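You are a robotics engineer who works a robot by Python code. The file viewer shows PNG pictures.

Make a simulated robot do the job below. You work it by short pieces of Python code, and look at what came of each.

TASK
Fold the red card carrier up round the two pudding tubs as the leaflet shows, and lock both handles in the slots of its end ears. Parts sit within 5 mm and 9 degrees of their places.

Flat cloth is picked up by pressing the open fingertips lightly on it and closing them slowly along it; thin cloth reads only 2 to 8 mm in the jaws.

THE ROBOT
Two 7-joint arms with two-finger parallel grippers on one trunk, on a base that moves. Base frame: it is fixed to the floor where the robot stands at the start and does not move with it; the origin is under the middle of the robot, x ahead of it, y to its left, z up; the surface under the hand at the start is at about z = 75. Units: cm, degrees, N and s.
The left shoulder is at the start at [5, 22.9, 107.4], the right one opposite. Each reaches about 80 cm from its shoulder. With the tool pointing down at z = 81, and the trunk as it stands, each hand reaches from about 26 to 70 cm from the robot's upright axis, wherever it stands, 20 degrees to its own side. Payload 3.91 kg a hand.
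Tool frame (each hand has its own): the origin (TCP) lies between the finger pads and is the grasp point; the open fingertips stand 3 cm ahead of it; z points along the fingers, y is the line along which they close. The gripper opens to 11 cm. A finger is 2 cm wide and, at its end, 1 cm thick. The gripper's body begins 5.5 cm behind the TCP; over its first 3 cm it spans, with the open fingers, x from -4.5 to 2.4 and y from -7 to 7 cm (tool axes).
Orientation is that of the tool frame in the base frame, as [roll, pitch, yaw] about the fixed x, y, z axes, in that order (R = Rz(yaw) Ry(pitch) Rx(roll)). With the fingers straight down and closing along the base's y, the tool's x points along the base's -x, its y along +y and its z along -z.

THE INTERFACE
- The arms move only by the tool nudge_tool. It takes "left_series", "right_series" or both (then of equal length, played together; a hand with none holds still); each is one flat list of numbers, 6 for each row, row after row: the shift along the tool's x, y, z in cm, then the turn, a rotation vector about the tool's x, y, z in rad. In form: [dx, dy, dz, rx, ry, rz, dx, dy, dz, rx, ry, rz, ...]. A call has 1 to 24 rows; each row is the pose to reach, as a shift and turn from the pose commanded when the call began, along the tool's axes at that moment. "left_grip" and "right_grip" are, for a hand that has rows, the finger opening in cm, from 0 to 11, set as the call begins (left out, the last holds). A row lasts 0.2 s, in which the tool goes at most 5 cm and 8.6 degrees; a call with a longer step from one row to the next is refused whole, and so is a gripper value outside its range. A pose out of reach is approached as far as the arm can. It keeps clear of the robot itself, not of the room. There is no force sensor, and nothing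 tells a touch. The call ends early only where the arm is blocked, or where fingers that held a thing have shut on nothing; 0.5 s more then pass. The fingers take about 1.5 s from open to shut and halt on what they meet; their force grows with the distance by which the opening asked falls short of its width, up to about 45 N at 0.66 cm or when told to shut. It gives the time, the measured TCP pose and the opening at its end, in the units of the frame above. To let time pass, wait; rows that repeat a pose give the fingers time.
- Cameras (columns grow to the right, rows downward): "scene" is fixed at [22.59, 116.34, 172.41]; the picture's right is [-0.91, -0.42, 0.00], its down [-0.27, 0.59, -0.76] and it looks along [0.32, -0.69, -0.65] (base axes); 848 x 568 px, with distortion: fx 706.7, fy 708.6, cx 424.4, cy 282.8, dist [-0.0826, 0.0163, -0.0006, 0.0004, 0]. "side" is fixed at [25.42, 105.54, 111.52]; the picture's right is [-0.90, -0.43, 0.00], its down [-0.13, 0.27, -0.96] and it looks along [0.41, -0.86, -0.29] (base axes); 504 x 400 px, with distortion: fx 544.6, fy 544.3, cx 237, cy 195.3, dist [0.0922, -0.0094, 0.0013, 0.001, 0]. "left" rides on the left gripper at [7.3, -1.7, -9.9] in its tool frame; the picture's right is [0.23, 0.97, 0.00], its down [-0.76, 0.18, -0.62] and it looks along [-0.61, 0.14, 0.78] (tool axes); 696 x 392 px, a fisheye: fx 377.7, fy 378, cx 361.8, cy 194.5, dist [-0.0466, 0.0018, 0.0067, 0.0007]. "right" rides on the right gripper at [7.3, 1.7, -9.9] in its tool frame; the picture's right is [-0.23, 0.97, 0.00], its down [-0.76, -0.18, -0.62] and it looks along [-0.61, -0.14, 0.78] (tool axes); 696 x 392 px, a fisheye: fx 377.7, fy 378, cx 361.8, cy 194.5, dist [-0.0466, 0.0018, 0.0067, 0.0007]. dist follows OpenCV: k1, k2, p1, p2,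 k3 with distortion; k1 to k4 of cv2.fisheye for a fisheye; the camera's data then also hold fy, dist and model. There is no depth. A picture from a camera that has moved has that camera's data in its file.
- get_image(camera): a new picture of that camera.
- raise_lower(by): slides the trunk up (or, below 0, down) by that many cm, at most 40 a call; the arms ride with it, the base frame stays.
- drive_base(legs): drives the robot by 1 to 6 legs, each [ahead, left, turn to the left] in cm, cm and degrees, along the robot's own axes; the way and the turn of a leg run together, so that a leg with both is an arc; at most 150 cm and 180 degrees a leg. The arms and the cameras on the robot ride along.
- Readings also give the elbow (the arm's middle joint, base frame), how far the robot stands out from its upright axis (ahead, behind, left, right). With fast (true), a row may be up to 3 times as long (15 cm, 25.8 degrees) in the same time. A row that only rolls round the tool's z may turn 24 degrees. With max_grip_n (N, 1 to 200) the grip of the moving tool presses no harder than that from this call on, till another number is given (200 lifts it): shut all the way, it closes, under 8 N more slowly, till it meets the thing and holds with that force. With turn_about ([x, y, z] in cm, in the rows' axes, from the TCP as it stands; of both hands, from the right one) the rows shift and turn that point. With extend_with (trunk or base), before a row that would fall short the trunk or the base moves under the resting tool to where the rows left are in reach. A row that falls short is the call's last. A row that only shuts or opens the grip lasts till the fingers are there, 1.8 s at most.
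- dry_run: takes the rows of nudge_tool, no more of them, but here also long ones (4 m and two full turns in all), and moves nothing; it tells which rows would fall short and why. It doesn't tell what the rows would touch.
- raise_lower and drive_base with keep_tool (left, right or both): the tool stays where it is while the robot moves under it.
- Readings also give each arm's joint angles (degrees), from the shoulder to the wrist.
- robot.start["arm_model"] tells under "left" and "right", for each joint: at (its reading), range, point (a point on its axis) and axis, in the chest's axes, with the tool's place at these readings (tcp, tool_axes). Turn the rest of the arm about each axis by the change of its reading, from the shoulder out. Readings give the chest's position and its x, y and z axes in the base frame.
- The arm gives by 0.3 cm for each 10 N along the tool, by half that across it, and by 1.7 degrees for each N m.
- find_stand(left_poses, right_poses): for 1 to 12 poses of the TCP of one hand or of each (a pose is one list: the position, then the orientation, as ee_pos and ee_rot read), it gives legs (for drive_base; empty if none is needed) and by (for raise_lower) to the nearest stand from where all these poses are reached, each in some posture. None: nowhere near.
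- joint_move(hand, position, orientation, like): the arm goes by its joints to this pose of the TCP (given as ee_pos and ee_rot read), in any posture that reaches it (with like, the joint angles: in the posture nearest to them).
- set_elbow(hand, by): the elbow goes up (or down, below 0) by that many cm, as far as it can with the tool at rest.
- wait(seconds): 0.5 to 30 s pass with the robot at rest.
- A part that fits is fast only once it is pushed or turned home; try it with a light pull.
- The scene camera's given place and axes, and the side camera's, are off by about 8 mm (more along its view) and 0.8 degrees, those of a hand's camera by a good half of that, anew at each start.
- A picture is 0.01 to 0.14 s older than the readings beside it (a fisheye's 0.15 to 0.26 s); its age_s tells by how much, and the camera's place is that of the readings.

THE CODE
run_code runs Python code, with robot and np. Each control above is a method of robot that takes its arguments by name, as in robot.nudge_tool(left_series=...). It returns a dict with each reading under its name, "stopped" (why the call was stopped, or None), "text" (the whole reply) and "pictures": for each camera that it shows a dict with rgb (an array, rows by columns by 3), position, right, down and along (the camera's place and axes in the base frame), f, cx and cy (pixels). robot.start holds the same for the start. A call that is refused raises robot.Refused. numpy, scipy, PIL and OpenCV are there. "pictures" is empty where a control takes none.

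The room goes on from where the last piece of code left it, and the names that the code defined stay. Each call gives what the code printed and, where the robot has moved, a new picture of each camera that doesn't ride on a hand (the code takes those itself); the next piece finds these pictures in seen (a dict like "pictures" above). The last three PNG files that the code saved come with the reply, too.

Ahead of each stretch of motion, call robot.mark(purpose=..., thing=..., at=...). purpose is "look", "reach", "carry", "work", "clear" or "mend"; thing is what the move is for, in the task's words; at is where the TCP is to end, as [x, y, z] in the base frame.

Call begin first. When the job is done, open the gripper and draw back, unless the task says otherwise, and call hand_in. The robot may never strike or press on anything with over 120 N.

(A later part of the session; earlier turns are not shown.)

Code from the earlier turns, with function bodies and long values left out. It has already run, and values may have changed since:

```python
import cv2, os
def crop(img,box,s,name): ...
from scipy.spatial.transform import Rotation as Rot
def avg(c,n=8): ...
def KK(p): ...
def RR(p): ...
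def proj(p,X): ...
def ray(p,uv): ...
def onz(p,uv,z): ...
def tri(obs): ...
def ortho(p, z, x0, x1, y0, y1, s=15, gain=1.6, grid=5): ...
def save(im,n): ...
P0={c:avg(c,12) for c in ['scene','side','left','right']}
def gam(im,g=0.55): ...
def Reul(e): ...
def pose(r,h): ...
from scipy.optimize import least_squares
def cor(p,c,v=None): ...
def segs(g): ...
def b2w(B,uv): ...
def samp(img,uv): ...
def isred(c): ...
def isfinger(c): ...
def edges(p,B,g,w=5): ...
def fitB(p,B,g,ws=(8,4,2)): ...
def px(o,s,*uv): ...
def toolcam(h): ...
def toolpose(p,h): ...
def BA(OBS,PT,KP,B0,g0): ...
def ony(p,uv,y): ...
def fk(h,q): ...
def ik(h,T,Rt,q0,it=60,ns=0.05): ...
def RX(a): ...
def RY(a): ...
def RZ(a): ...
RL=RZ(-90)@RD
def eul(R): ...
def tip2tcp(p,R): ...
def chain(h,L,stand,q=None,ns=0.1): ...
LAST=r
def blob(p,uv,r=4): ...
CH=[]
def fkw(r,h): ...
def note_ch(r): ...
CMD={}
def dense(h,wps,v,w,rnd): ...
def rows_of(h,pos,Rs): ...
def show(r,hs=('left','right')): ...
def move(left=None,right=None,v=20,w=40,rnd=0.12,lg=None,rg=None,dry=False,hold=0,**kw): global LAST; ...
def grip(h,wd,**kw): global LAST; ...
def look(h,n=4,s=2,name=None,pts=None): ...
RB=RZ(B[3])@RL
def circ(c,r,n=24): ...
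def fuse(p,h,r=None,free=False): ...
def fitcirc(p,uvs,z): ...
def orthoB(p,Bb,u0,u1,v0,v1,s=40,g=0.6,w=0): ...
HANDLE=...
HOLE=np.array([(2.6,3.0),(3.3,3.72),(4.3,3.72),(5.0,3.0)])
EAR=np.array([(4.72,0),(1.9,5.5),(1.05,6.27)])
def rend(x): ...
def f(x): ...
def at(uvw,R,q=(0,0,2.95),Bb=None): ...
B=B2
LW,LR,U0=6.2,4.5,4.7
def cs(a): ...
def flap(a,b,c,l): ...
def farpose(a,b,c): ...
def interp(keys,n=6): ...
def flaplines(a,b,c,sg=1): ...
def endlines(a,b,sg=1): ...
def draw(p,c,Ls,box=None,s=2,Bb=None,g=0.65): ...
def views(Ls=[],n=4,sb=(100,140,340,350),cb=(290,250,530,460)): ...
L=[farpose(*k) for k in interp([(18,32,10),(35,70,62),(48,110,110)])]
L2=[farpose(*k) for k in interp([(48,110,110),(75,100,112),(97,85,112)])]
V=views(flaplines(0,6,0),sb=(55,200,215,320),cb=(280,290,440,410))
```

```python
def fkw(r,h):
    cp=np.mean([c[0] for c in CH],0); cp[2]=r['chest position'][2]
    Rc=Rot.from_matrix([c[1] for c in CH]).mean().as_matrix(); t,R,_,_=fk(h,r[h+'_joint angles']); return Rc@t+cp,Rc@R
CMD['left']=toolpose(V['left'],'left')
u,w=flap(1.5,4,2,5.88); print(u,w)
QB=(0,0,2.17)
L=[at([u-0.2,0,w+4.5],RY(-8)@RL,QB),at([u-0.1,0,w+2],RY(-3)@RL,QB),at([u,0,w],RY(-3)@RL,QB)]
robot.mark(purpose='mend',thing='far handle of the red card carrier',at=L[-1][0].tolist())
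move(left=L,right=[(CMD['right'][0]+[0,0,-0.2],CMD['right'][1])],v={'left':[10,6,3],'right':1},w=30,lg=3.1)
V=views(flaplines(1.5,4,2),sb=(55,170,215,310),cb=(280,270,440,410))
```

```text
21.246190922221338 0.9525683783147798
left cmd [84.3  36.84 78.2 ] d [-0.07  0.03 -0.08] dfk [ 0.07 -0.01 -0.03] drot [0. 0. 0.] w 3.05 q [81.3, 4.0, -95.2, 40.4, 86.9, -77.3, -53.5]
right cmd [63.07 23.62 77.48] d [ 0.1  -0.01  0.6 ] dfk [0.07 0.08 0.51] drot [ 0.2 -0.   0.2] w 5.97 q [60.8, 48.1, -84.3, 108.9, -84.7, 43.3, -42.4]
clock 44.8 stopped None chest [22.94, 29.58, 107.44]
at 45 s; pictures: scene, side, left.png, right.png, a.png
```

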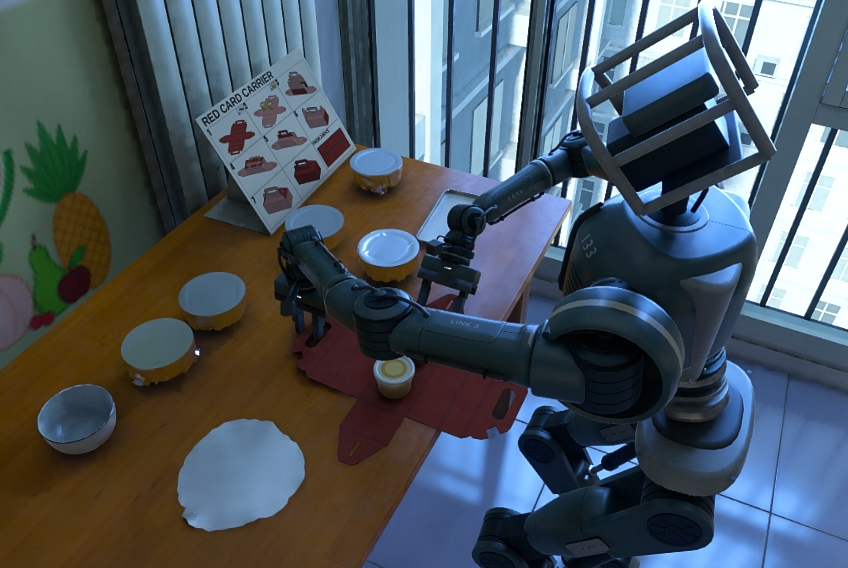

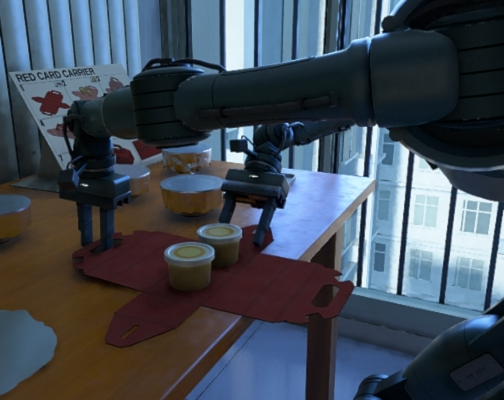

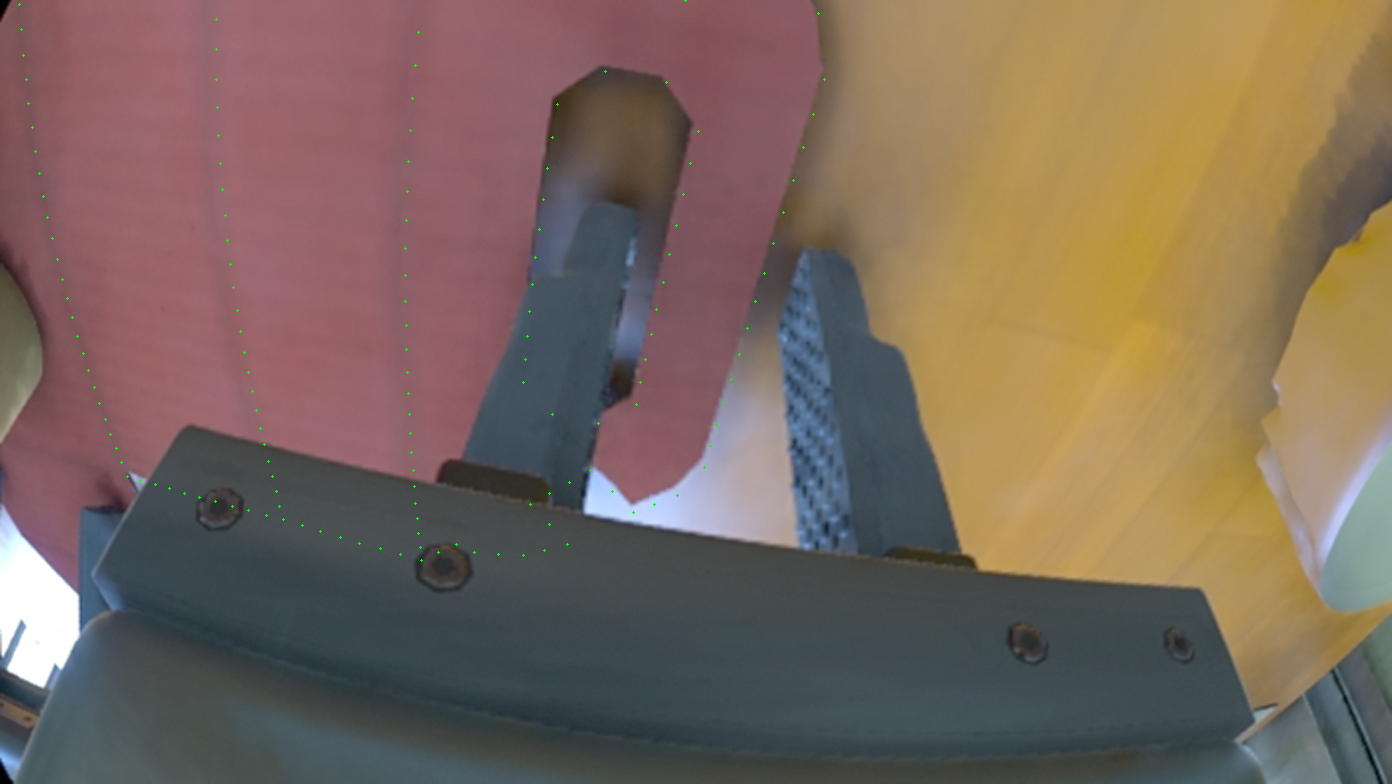

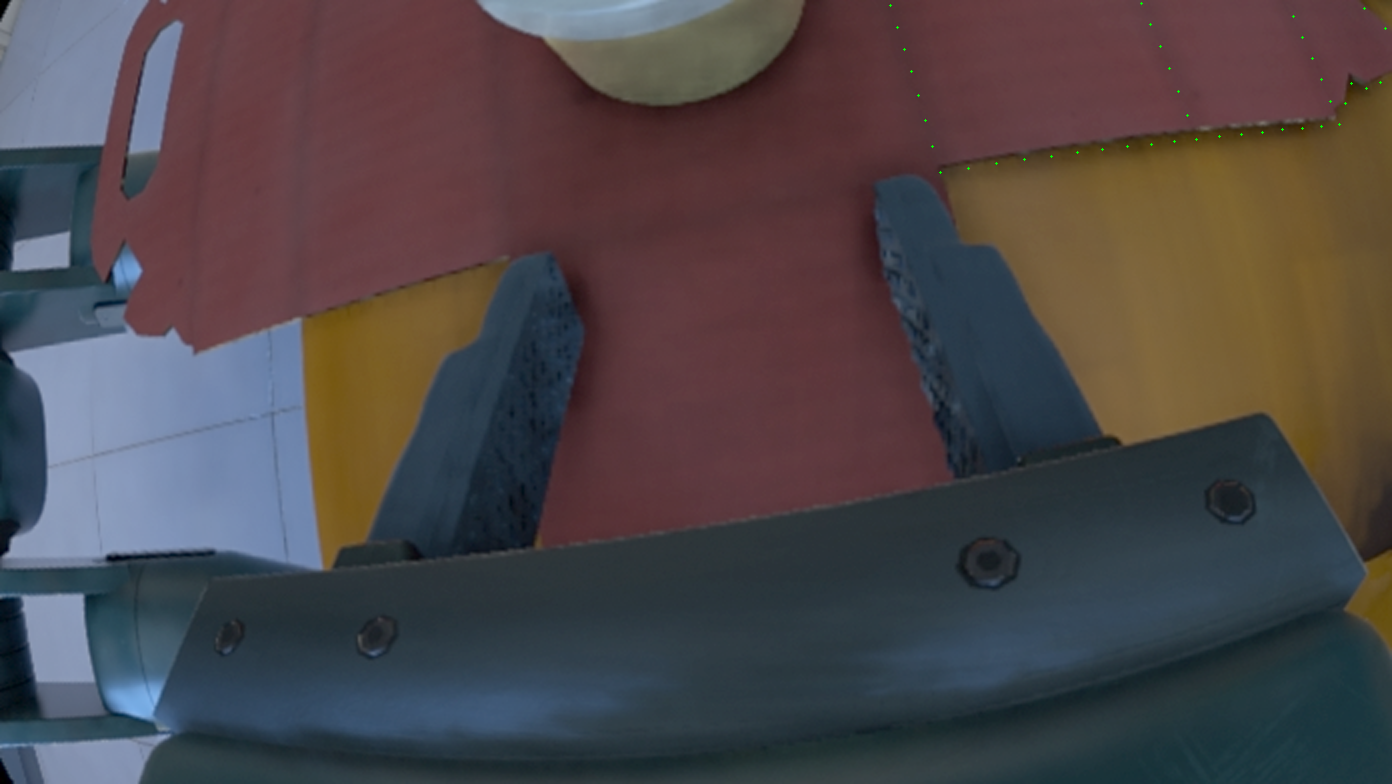

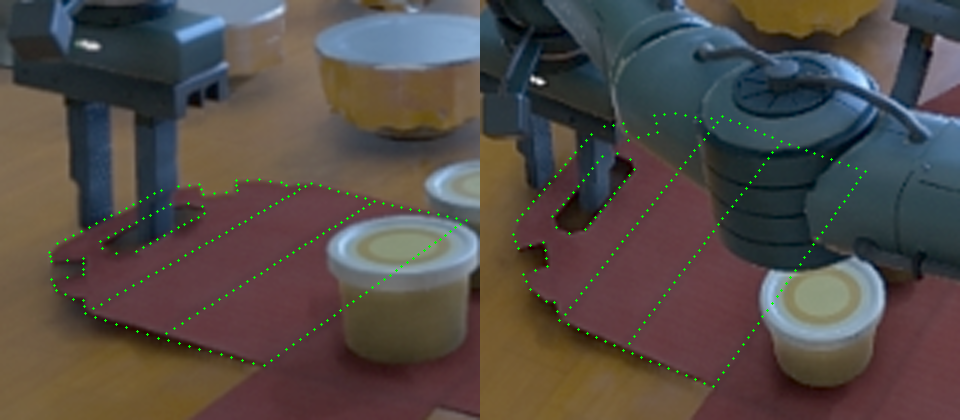

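```python
grip('left',0,max_grip_n=32)
assert LAST['left_width']>1.2
QB=(0,0,2.25)
def farpose(a,b,c):
    u,w=flap(a,b,c,5.85); return at([u,0,w],RY(-(a+b-c))@RL,QB)
L=[farpose(*k) for k in interp([(1.5,4,2),(10,22,10),(28,45,47),(38,72,80)])]
robot.mark(purpose='work',thing='far side wall, roof and handle of the red card carrier',at=farpose(97,85,117)[0].tolist())
move(left=L,v=4,w=16)
V=views(flaplines(38,72,80),sb=(70,140,310,350),cb=(280,250,520,460))
```

```text
left cmd [84.3  36.84 78.2 ] d [-0.05  0.   -0.04] dfk [ 0.08  0.06 -0.03] drot [ 0.   0.  -0.1] w 1.67 q [81.3, 4.0, -95.2, 40.3, 86.9, -77.4, -53.6]
clock 46.1 stopped None chest [22.96, 29.59, 107.44]
left cmd [75.16 36.91 88.  ] d [0.37 0.11 0.73] dfk [0.55 0.16 0.73] drot [-0.1 -1.2  1. ] w 1.7 q [97.6, 27.0, -102.7, 103.0, 63.2, -73.2, -7.2]
clock 50.6 stopped None chest [22.87, 29.68, 106.93]
at 51 s; pictures: scene, side, left.png, right.png, a.png
```

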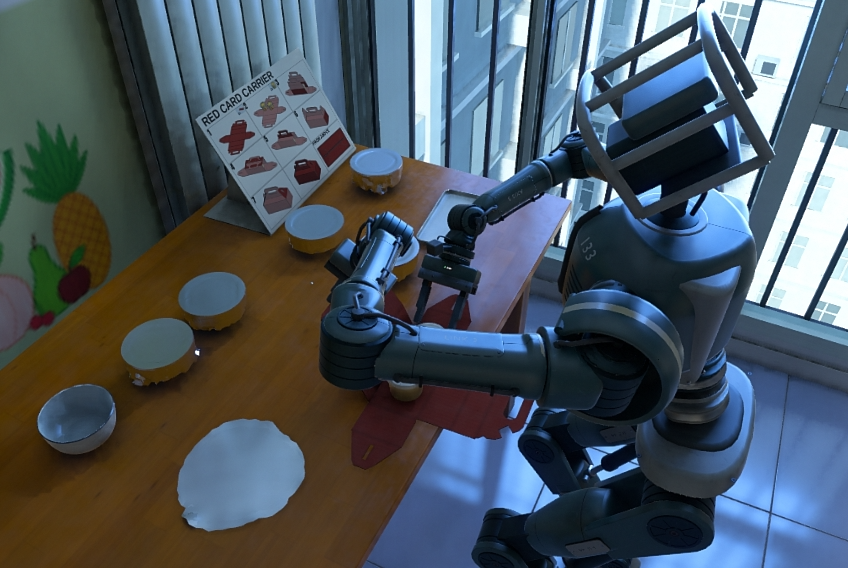

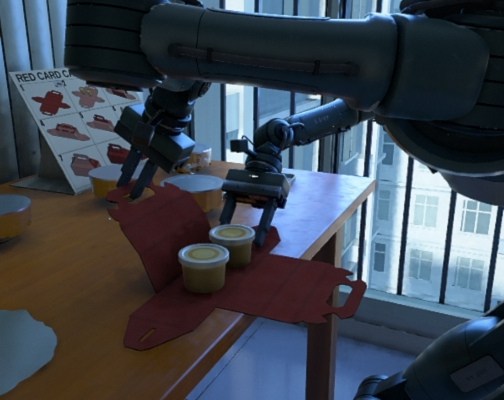

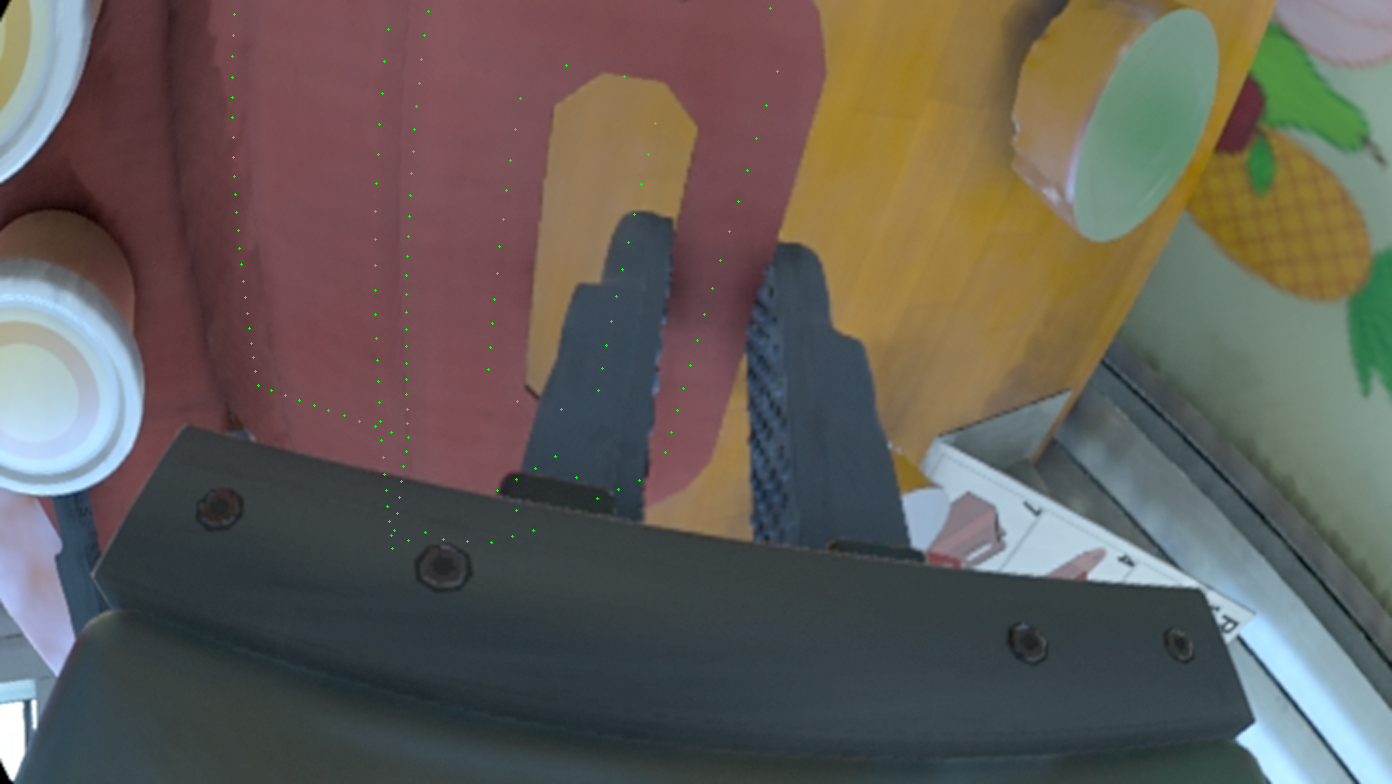

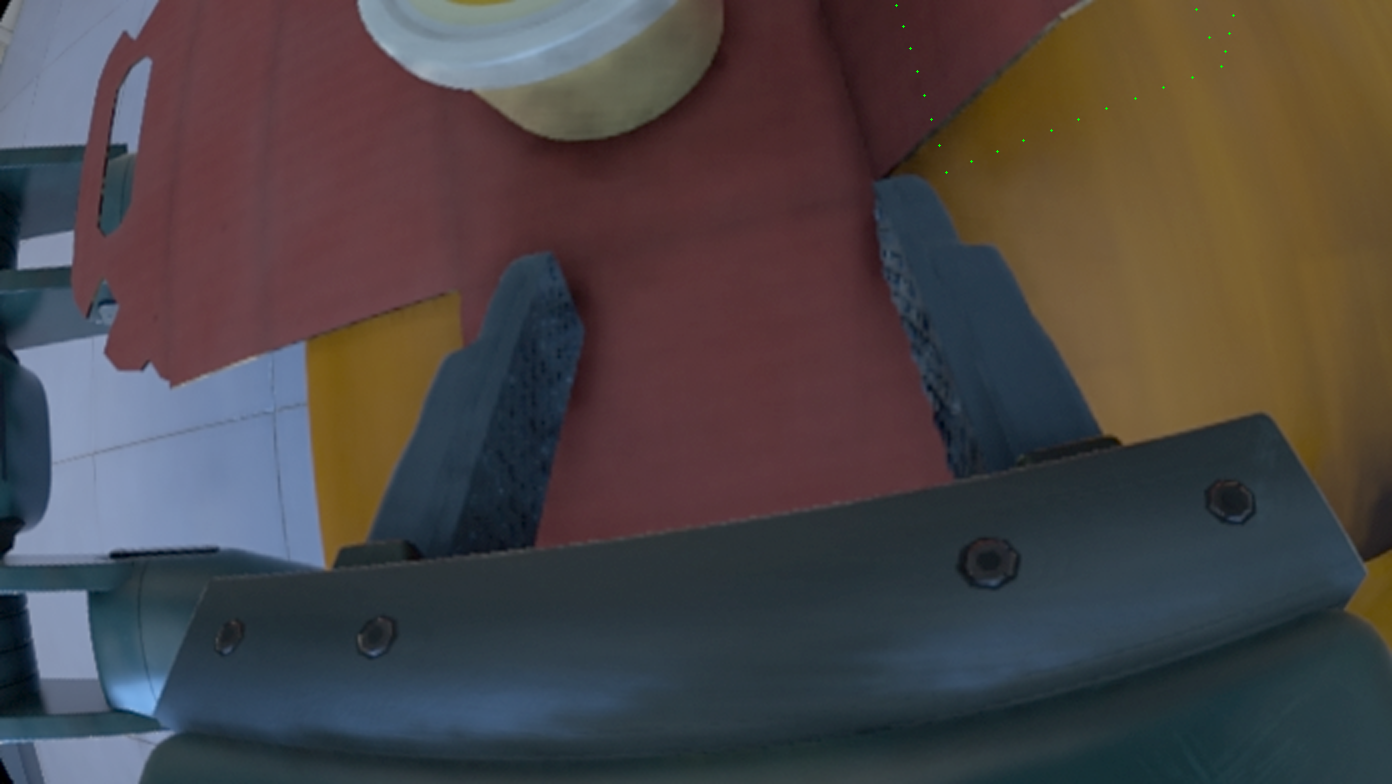

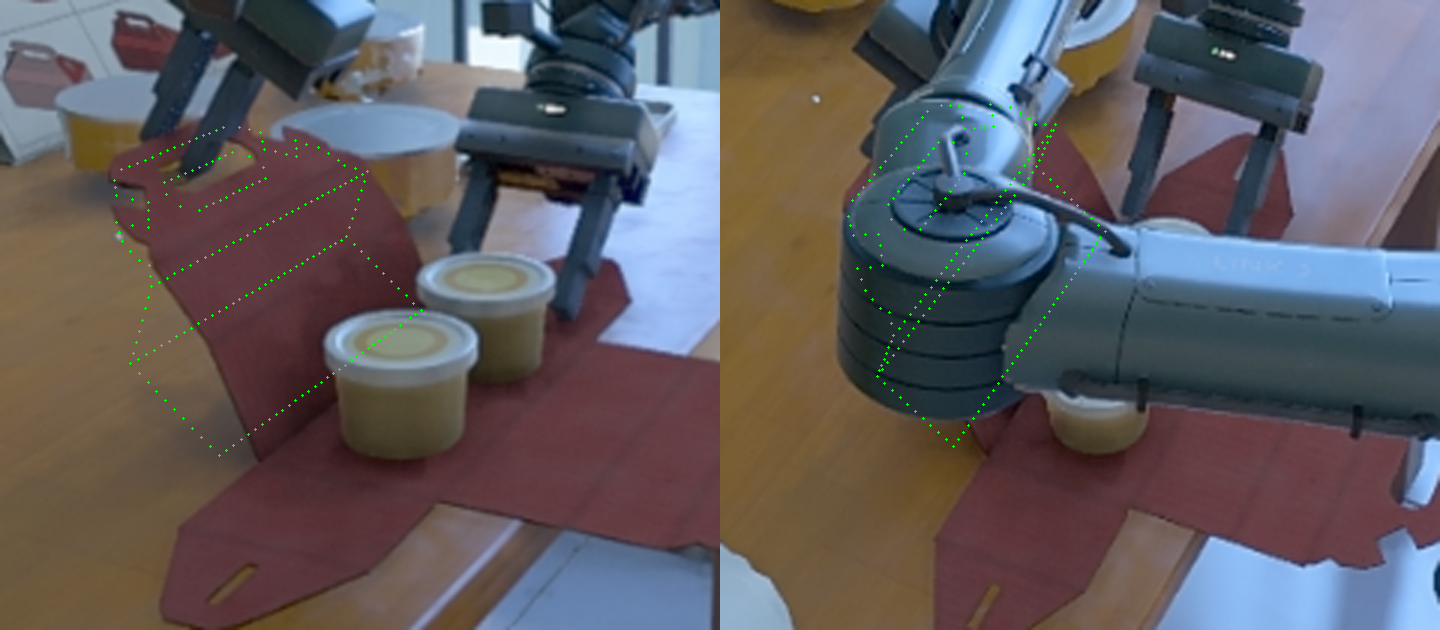

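```python
def fp(x,k,v,sg=1,h=0):
    a,b,c=x; p=np.array([U0,0.])
    if k>=1:p=p+LW*cs(a)
    if k>=2:p=p+LR*cs(a+b)+h*cs(a+b-c)
    return [sg*p[0],v,p[1]]
sd=cor(V['side'],'side');rc=cor(V['right'],'right');lc=cor(V['left'],'left')
tl,Rl=toolpose(V['left'],'left'); print(np.degrees(Rot.from_matrix(Rl@RB.T).as_rotvec()))
def f(x):
    Bb=[x[0],x[1],75.1,x[2]];A=x[3:]
    O=[(sd,[4.72,10.03,0],px((70,140),3,260,460)),(sd,[-4.72,10.03,0],px((70,140),3,437,503)),(sd,[4.72,16.5,0],px((70,140),3,177,530)),(sd,[-4.72,16.5,0],px((70,140),3,367,572)),
       (sd,fp(A,1,10.03),px((70,140),3,215,352)),(sd,fp(A,2,10.03),px((70,140),3,163,280)),(sd,fp(A,2,6.3,h=5.45),px((70,140),3,109,168)),(rc,[-4.72,-10.03,0],px((0,0),2,459,291)),(rc,[4.72,-10.03,0],px((0,0),2,887,175)),(rc,[-15.4,-10.03,0],px((0,0),2,173,385)),
       (lc,fp(A,2,3,h=2.6),px((0,0),2,554,106)),(lc,fp(A,2,3,h=5),px((0,0),2,697,127)),(lc,fp(A,2,4.4,h=6.75),px((0,0),2,827,73)),(lc,fp(A,2,-3,h=2.6),px((0,0),2,526,385))]
    return np.concatenate([proj(p,b2w(Bb,q))[0]-uv for p,q,uv in O])
o=least_squares(f,[61,37,4,70,-15,25]);print(o.x.round(2),o.fun.round(1))
B1=np.array([o.x[0],o.x[1],75.08,o.x[2]]);A1=o.x[3:]
print('bar in tool',Rl.T@(b2w(B1,fp(A1,2,0,h=5.88))[0]-tl))
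save(draw(V['side'],'side',flaplines(*A1)+flaplines(0,0,0,-1)+endlines(0,0)+endlines(0,0,-1),(90,160,380,360),5,B1),'a.png')
print(LAST['text'])
```

```text
[ -0.08772218 -31.16137234   1.05314449]
[ 61.52  36.85   1.77  70.31 -27.76   8.72] [-1.7  1.3 -0.4 -0.1 -0.7 -0.4  0.2  0.6 -1.4 -3.3 -5.4 -3.   0.5  2.5
  0.3 -1.2  0.1  2.5 -1.5  2.5 -1.2 -2.5  0.4  0.7  0.8  0.3 -1.5  0.2]
bar in tool [ 0.2000315  -0.02612527  1.70953347]
clock: 50.6
left_ee_pos: [75.53, 37.02, 88.73]
left_ee_rot: [148.8, 0.1, 90.6]
left_width: 1.7
left_joint angles: [97.6, 27.0, -102.7, 103.0, 63.2, -73.2, -7.2]
left_elbow: [56.56, 64.82, 110.09]
right_ee_pos: [62.98, 23.69, 78.05]
right_ee_rot: [-179.9, -45.2, 89.9]
right_width: 5.97
right_joint angles: [61.3, 48.4, -84.1, 109.5, -84.5, 43.8, -42.0]
right_elbow: [47.54, -15.17, 96.4]
left joints allow a turn about the tool's z of: [170.0, -250.0]
trunk travel left (down, up): [-29.5, 20.8]
robot x, y, heading: [22.77, 29.68, 0.4]
stands out: [55.9, 29.5, 41.3, 51.0]
chest position: [22.87, 29.68, 106.93]
chest axes: [[1.0, 0.0046, 0.0007], [-0.0046, 1.0, 0.0001], [-0.0007, -0.0001, 1.0]]
at 51 s; pictures: a.png
```

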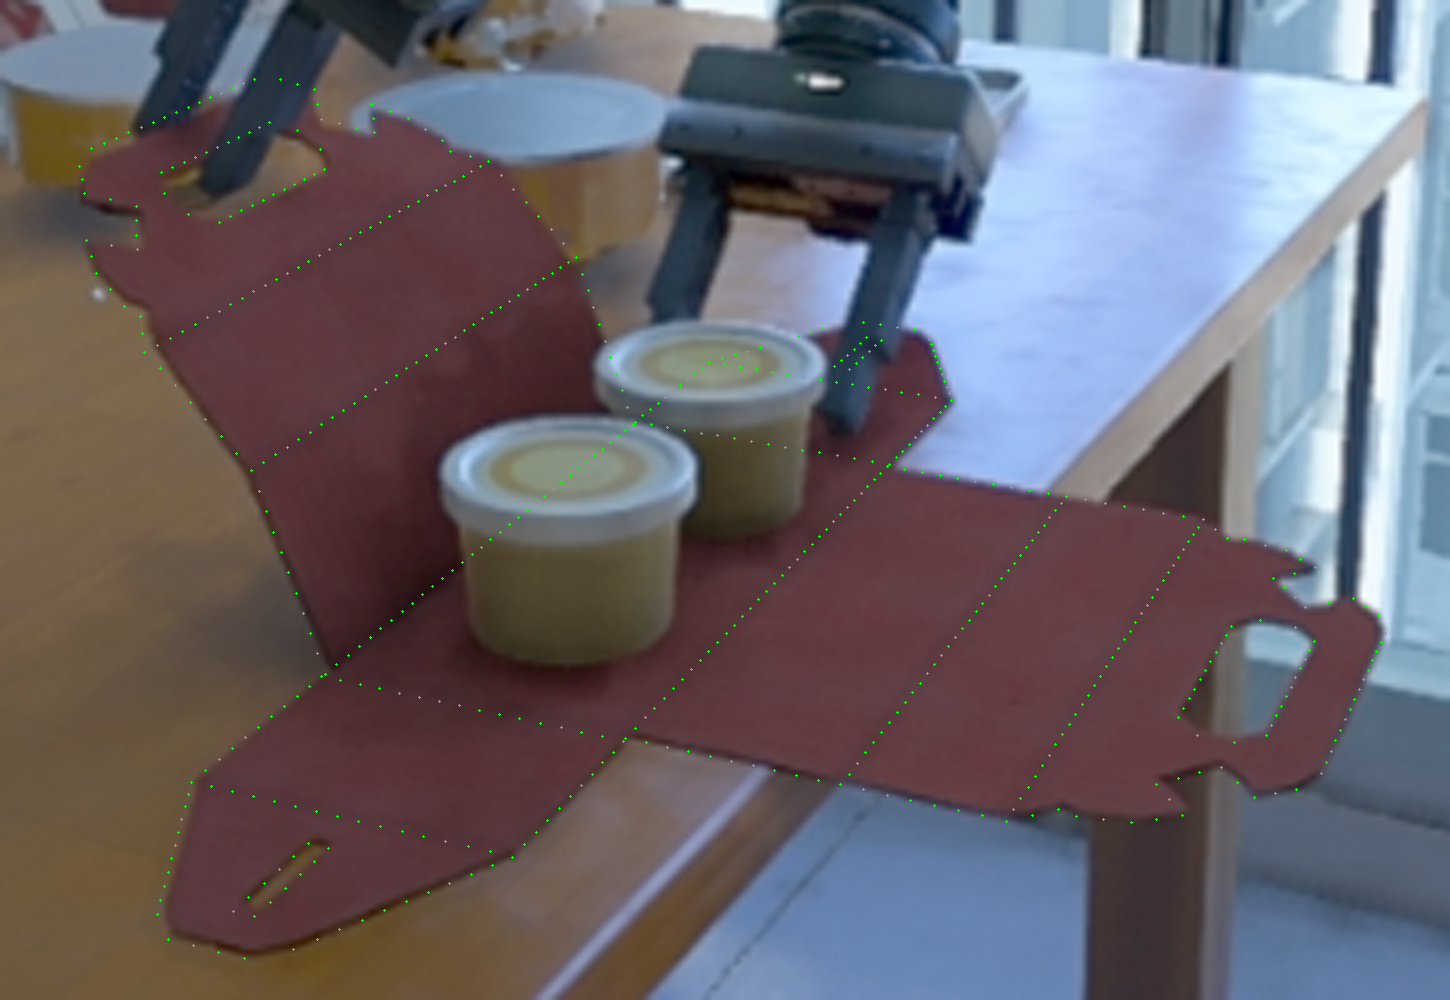

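```python
B0=B.copy(); B=np.array([61.5,36.85,75.08,1.6]); QB=(0.1,0,2.12)
def farH(d,th,ph):
    u,w=np.array([U0,0])+d*cs(th)+5.85*cs(ph); return at([u,0,w],RY(-ph)@RL,QB)
L=[farH(10.5,59.5,35),farH(10.65,61,48),farH(10.85,63,58),farH(10.85,64,60)]+[farpose(*k) for k in interp([(60,12,12),(53,35,29),(50,52,46)])]
robot.mark(purpose='mend',thing='far roof crease of the red card carrier',at=L[-1][0].tolist())
move(left=L,dry=True)
move(left=L,v=[4,4,3,1]+[2]*12,w=18,rnd=0.08)
V=views(flaplines(50,52,46)+endlines(0,0)+endlines(0,0,-1),sb=(70,140,310,350),cb=(280,250,520,460))
```

```text
7 rows; every row is in reach
left cmd [70.76 37.01 90.27] d [0.35 0.06 0.88] dfk [0.41 0.05 0.77] drot [-0.3 -1.6  0.3] w 1.67 q [97.6, 27.6, -109.4, 124.1, 29.8, -86.9, 18.3]
clock 54.4 stopped None chest [22.86, 29.69, 106.96]
at 54 s; pictures: scene, side, left.png, right.png, a.png
```

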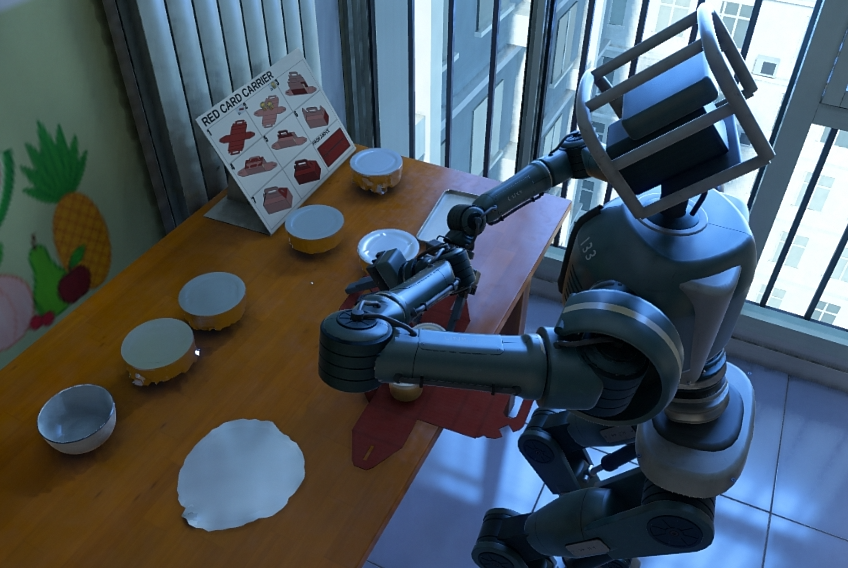

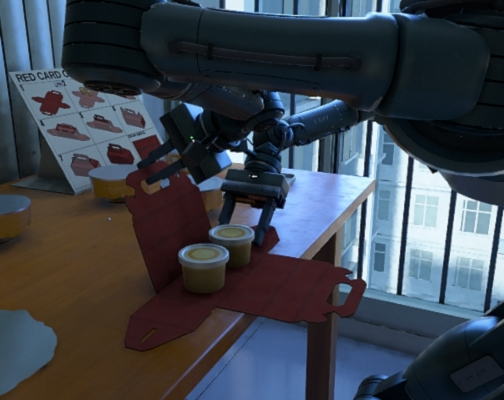

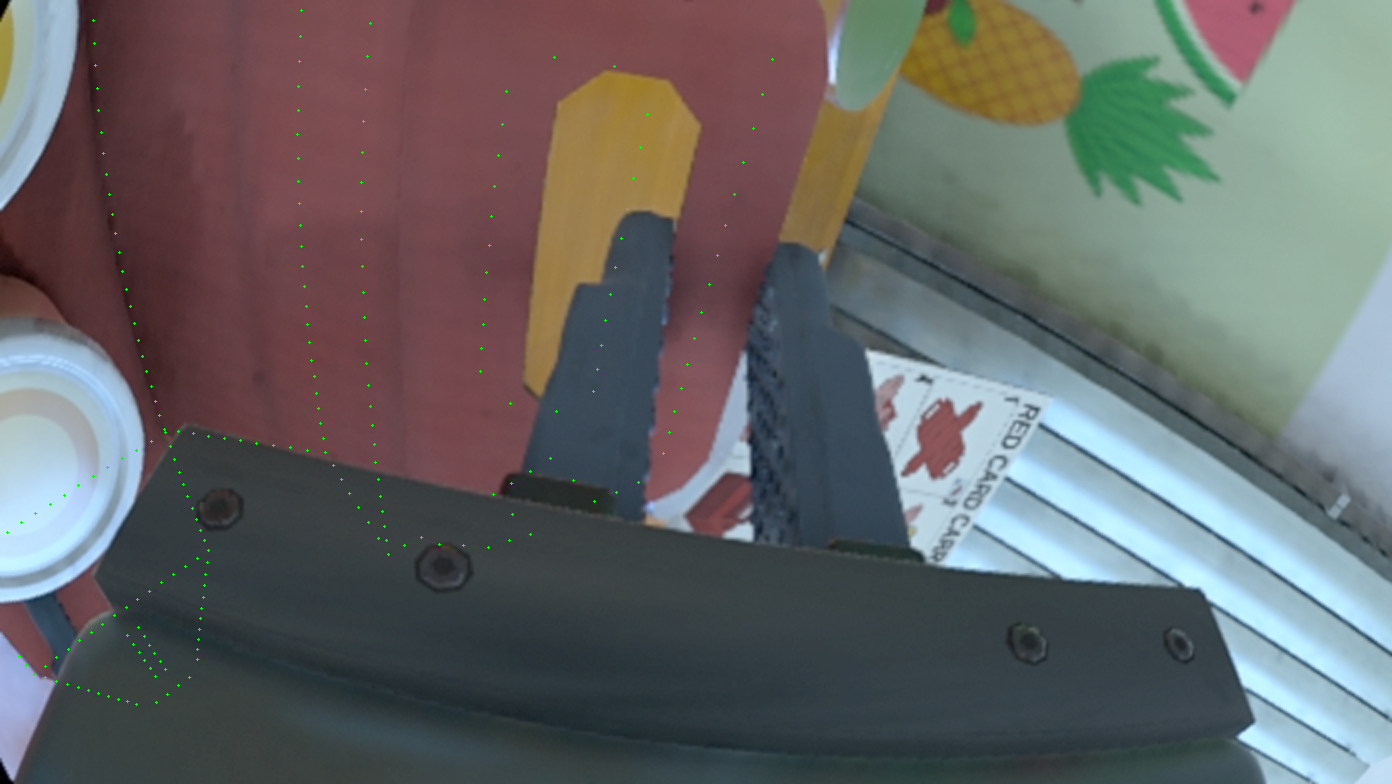

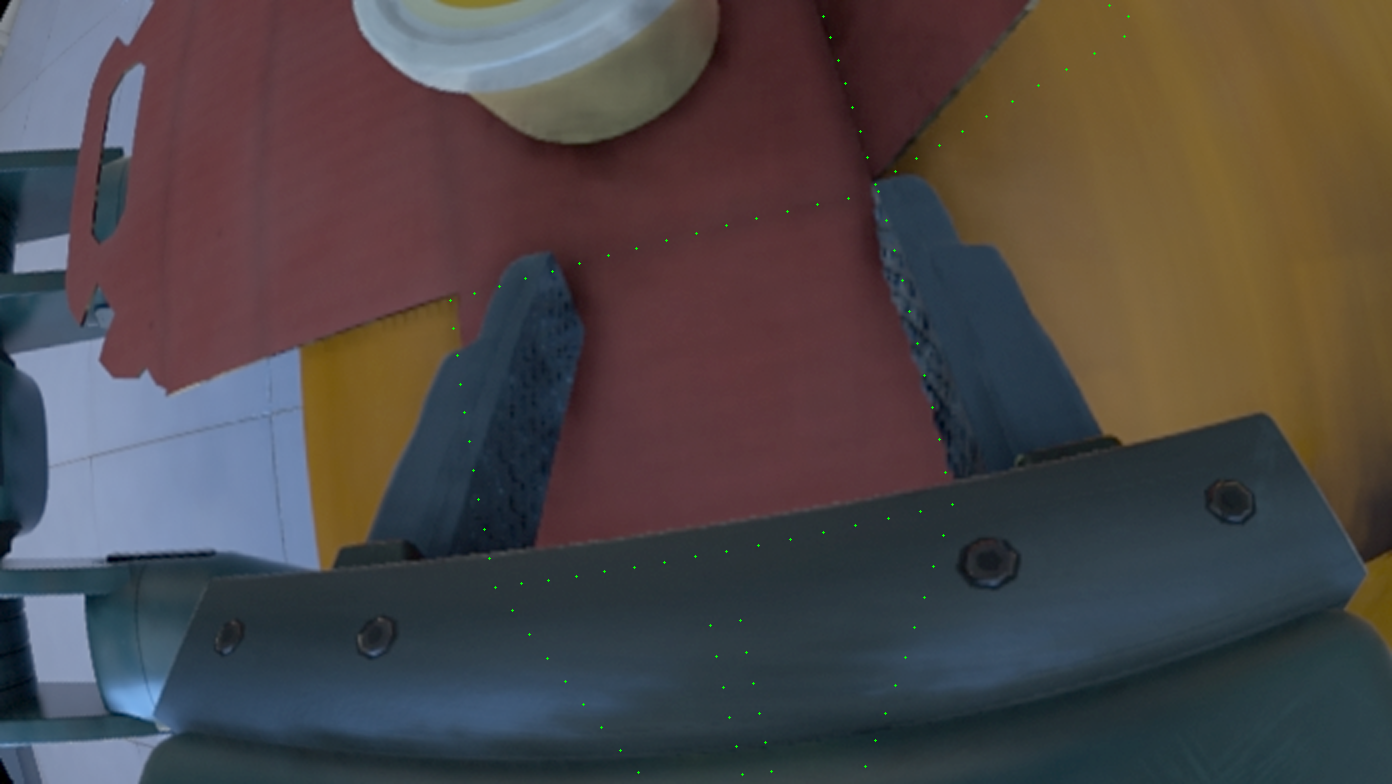

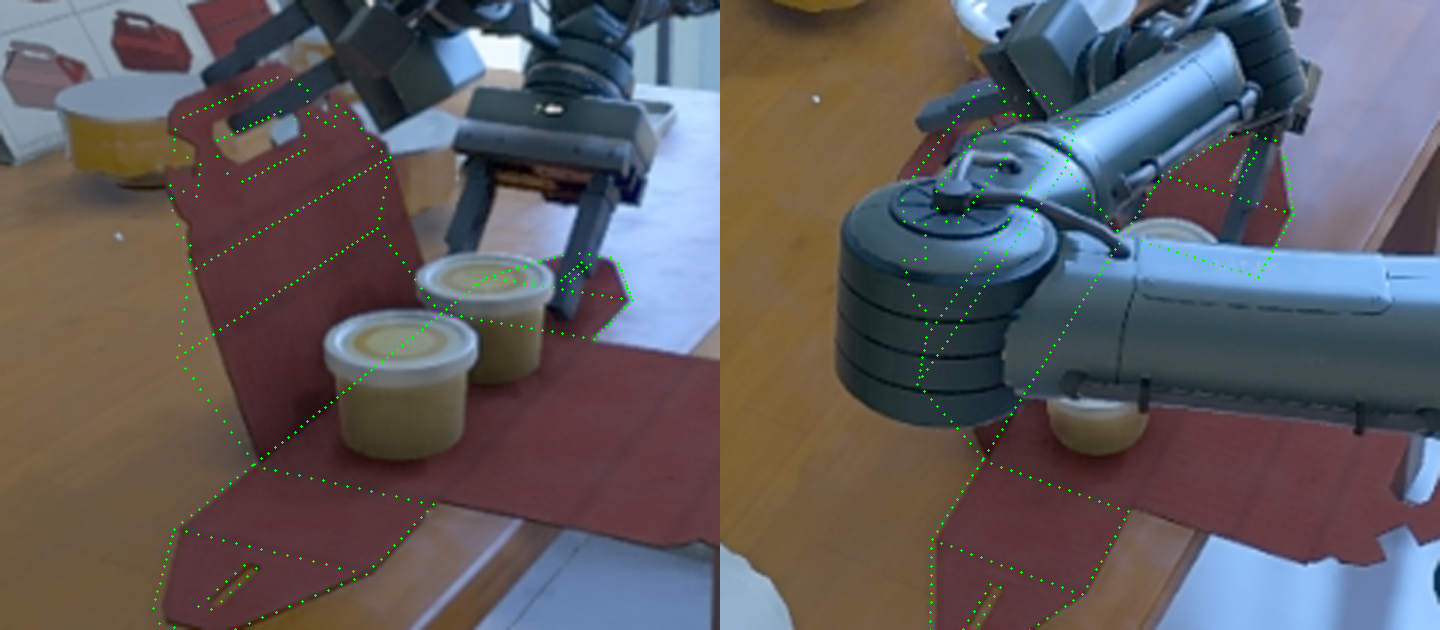

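```python
L=[farH(10.65,70,58),farH(10.7,64,72),farH(10.65,60,86)]
robot.mark(purpose='mend',thing='far roof crease of the red card carrier',at=L[-1][0].tolist())
move(left=L,dry=True)
move(left=L,v=4,w=20,rnd=0.08)
V=views(flaplines(55,12,-19)+endlines(0,0)+endlines(0,0,-1),sb=(70,140,310,350),cb=(280,250,520,460))
save(draw(V['side'],'side',flaplines(55,12,-19),(90,140,300,320),6),'a.png')
```

```text
7 rows; every row is in reach
left cmd [69.82 36.98 90.29] d [0.01 0.12 0.13] dfk [0.04 0.01 0.12] drot [ 0.  -0.3  0.1] w 1.67 q [91.5, 19.9, -124.9, 124.3, -6.4, -106.0, 31.3]
clock 56.6 stopped None chest [22.89, 29.68, 106.96]
at 57 s; pictures: scene, side, left.png, right.png, a.png
```

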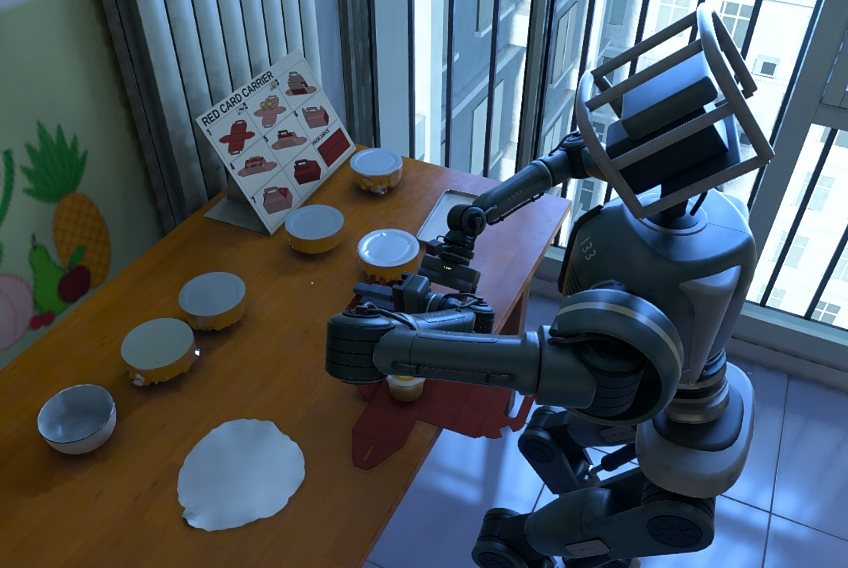

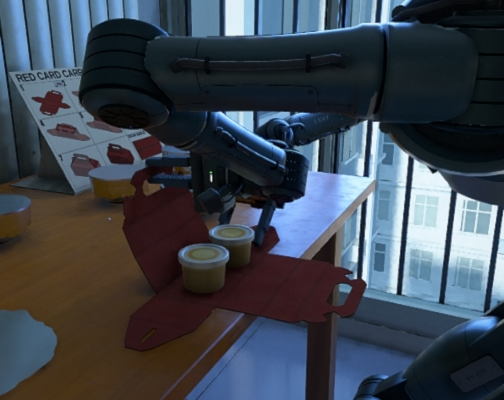

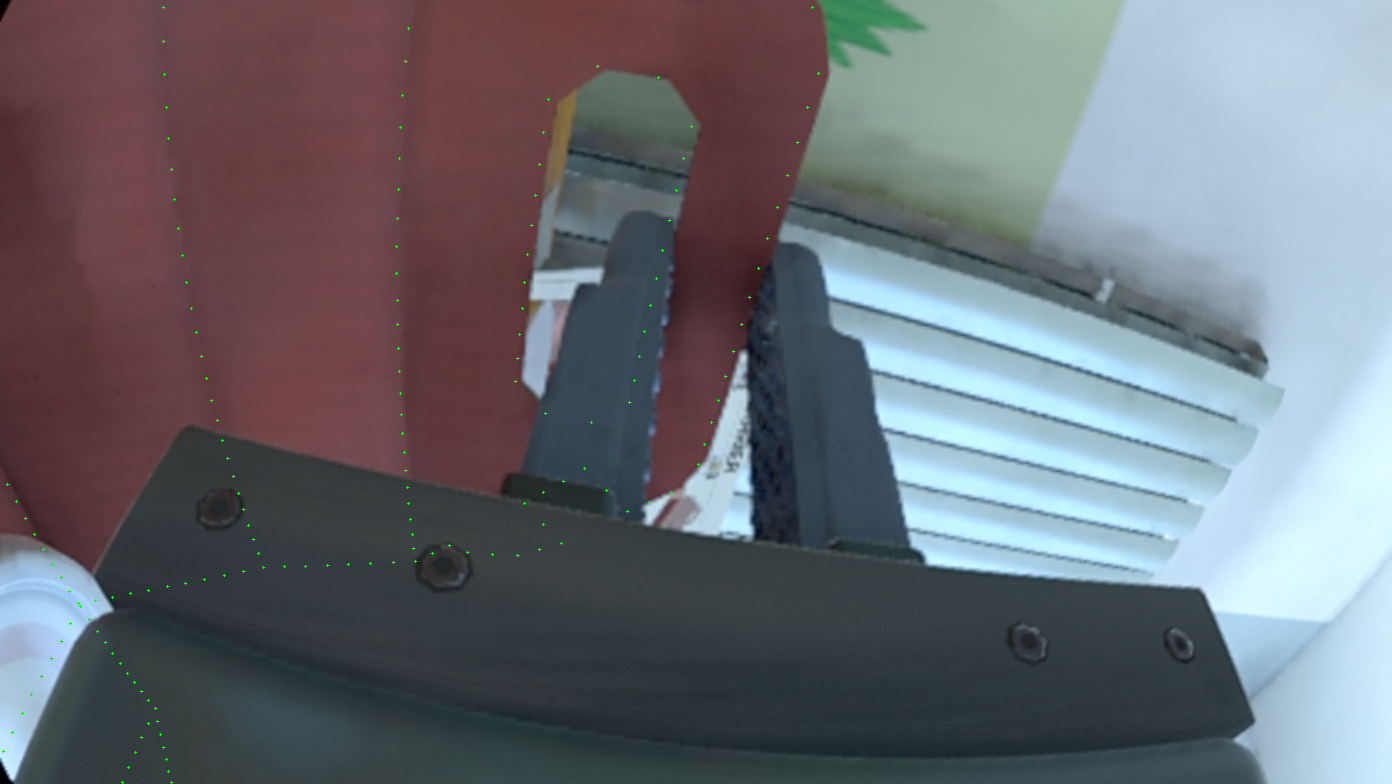

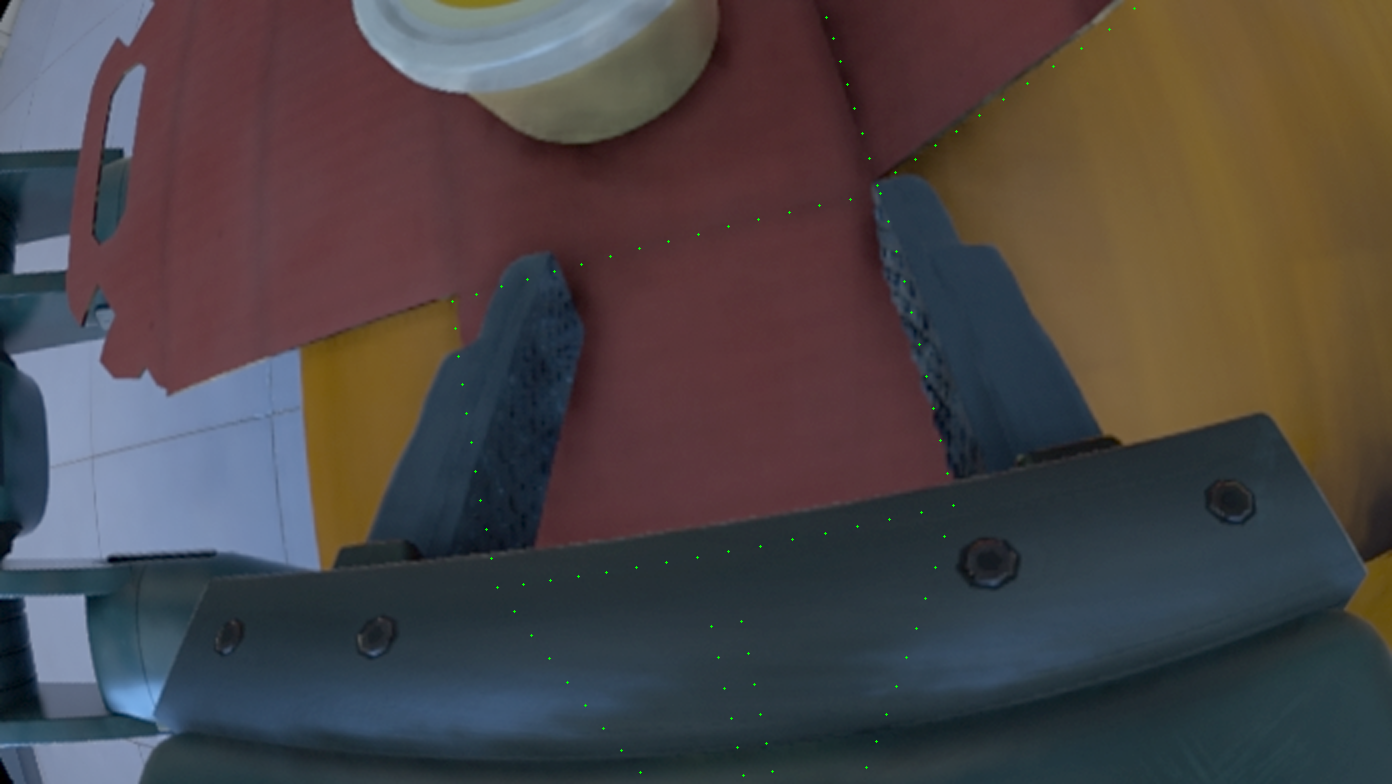

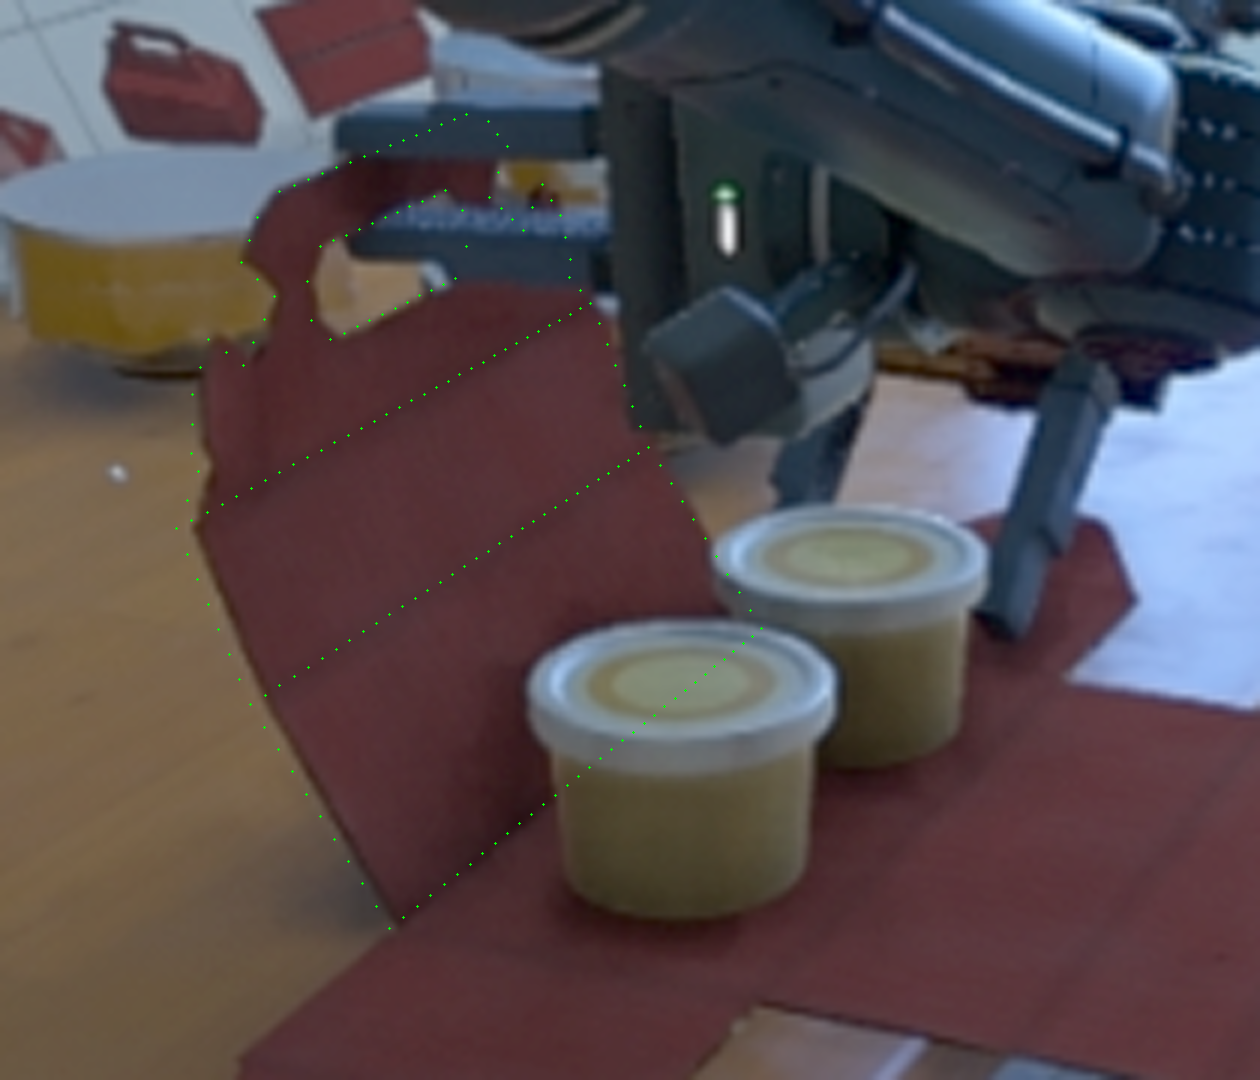

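```python
B=np.array([61.42,36.85,75.08,2.1]); QB=(0.1,0,2.2)
L=[farpose(*k) for k in interp([(55,12,-19),(50,35,-1),(48,55,22)])]
robot.mark(purpose='work',thing='far roof of the red card carrier',at=L[-1][0].tolist())
move(left=L,v=3,w=18,rnd=0.08)
V=views(flaplines(48,55,22)+endlines(0,0)+endlines(0,0,-1),sb=(70,140,310,350),cb=(280,250,520,460))
```

```text
left cmd [68.   36.99 90.19] d [ 0.18 -0.12  0.43] dfk [ 0.22 -0.07  0.35] drot [-0.  -1.5  0.1] w 1.67 q [91.0, 20.4, -122.2, 127.8, -2.6, -107.7, 29.7]
clock 58.0 stopped None chest [22.88, 29.69, 106.95]
at 58 s; pictures: scene, side, left.png, right.png, a.png
```

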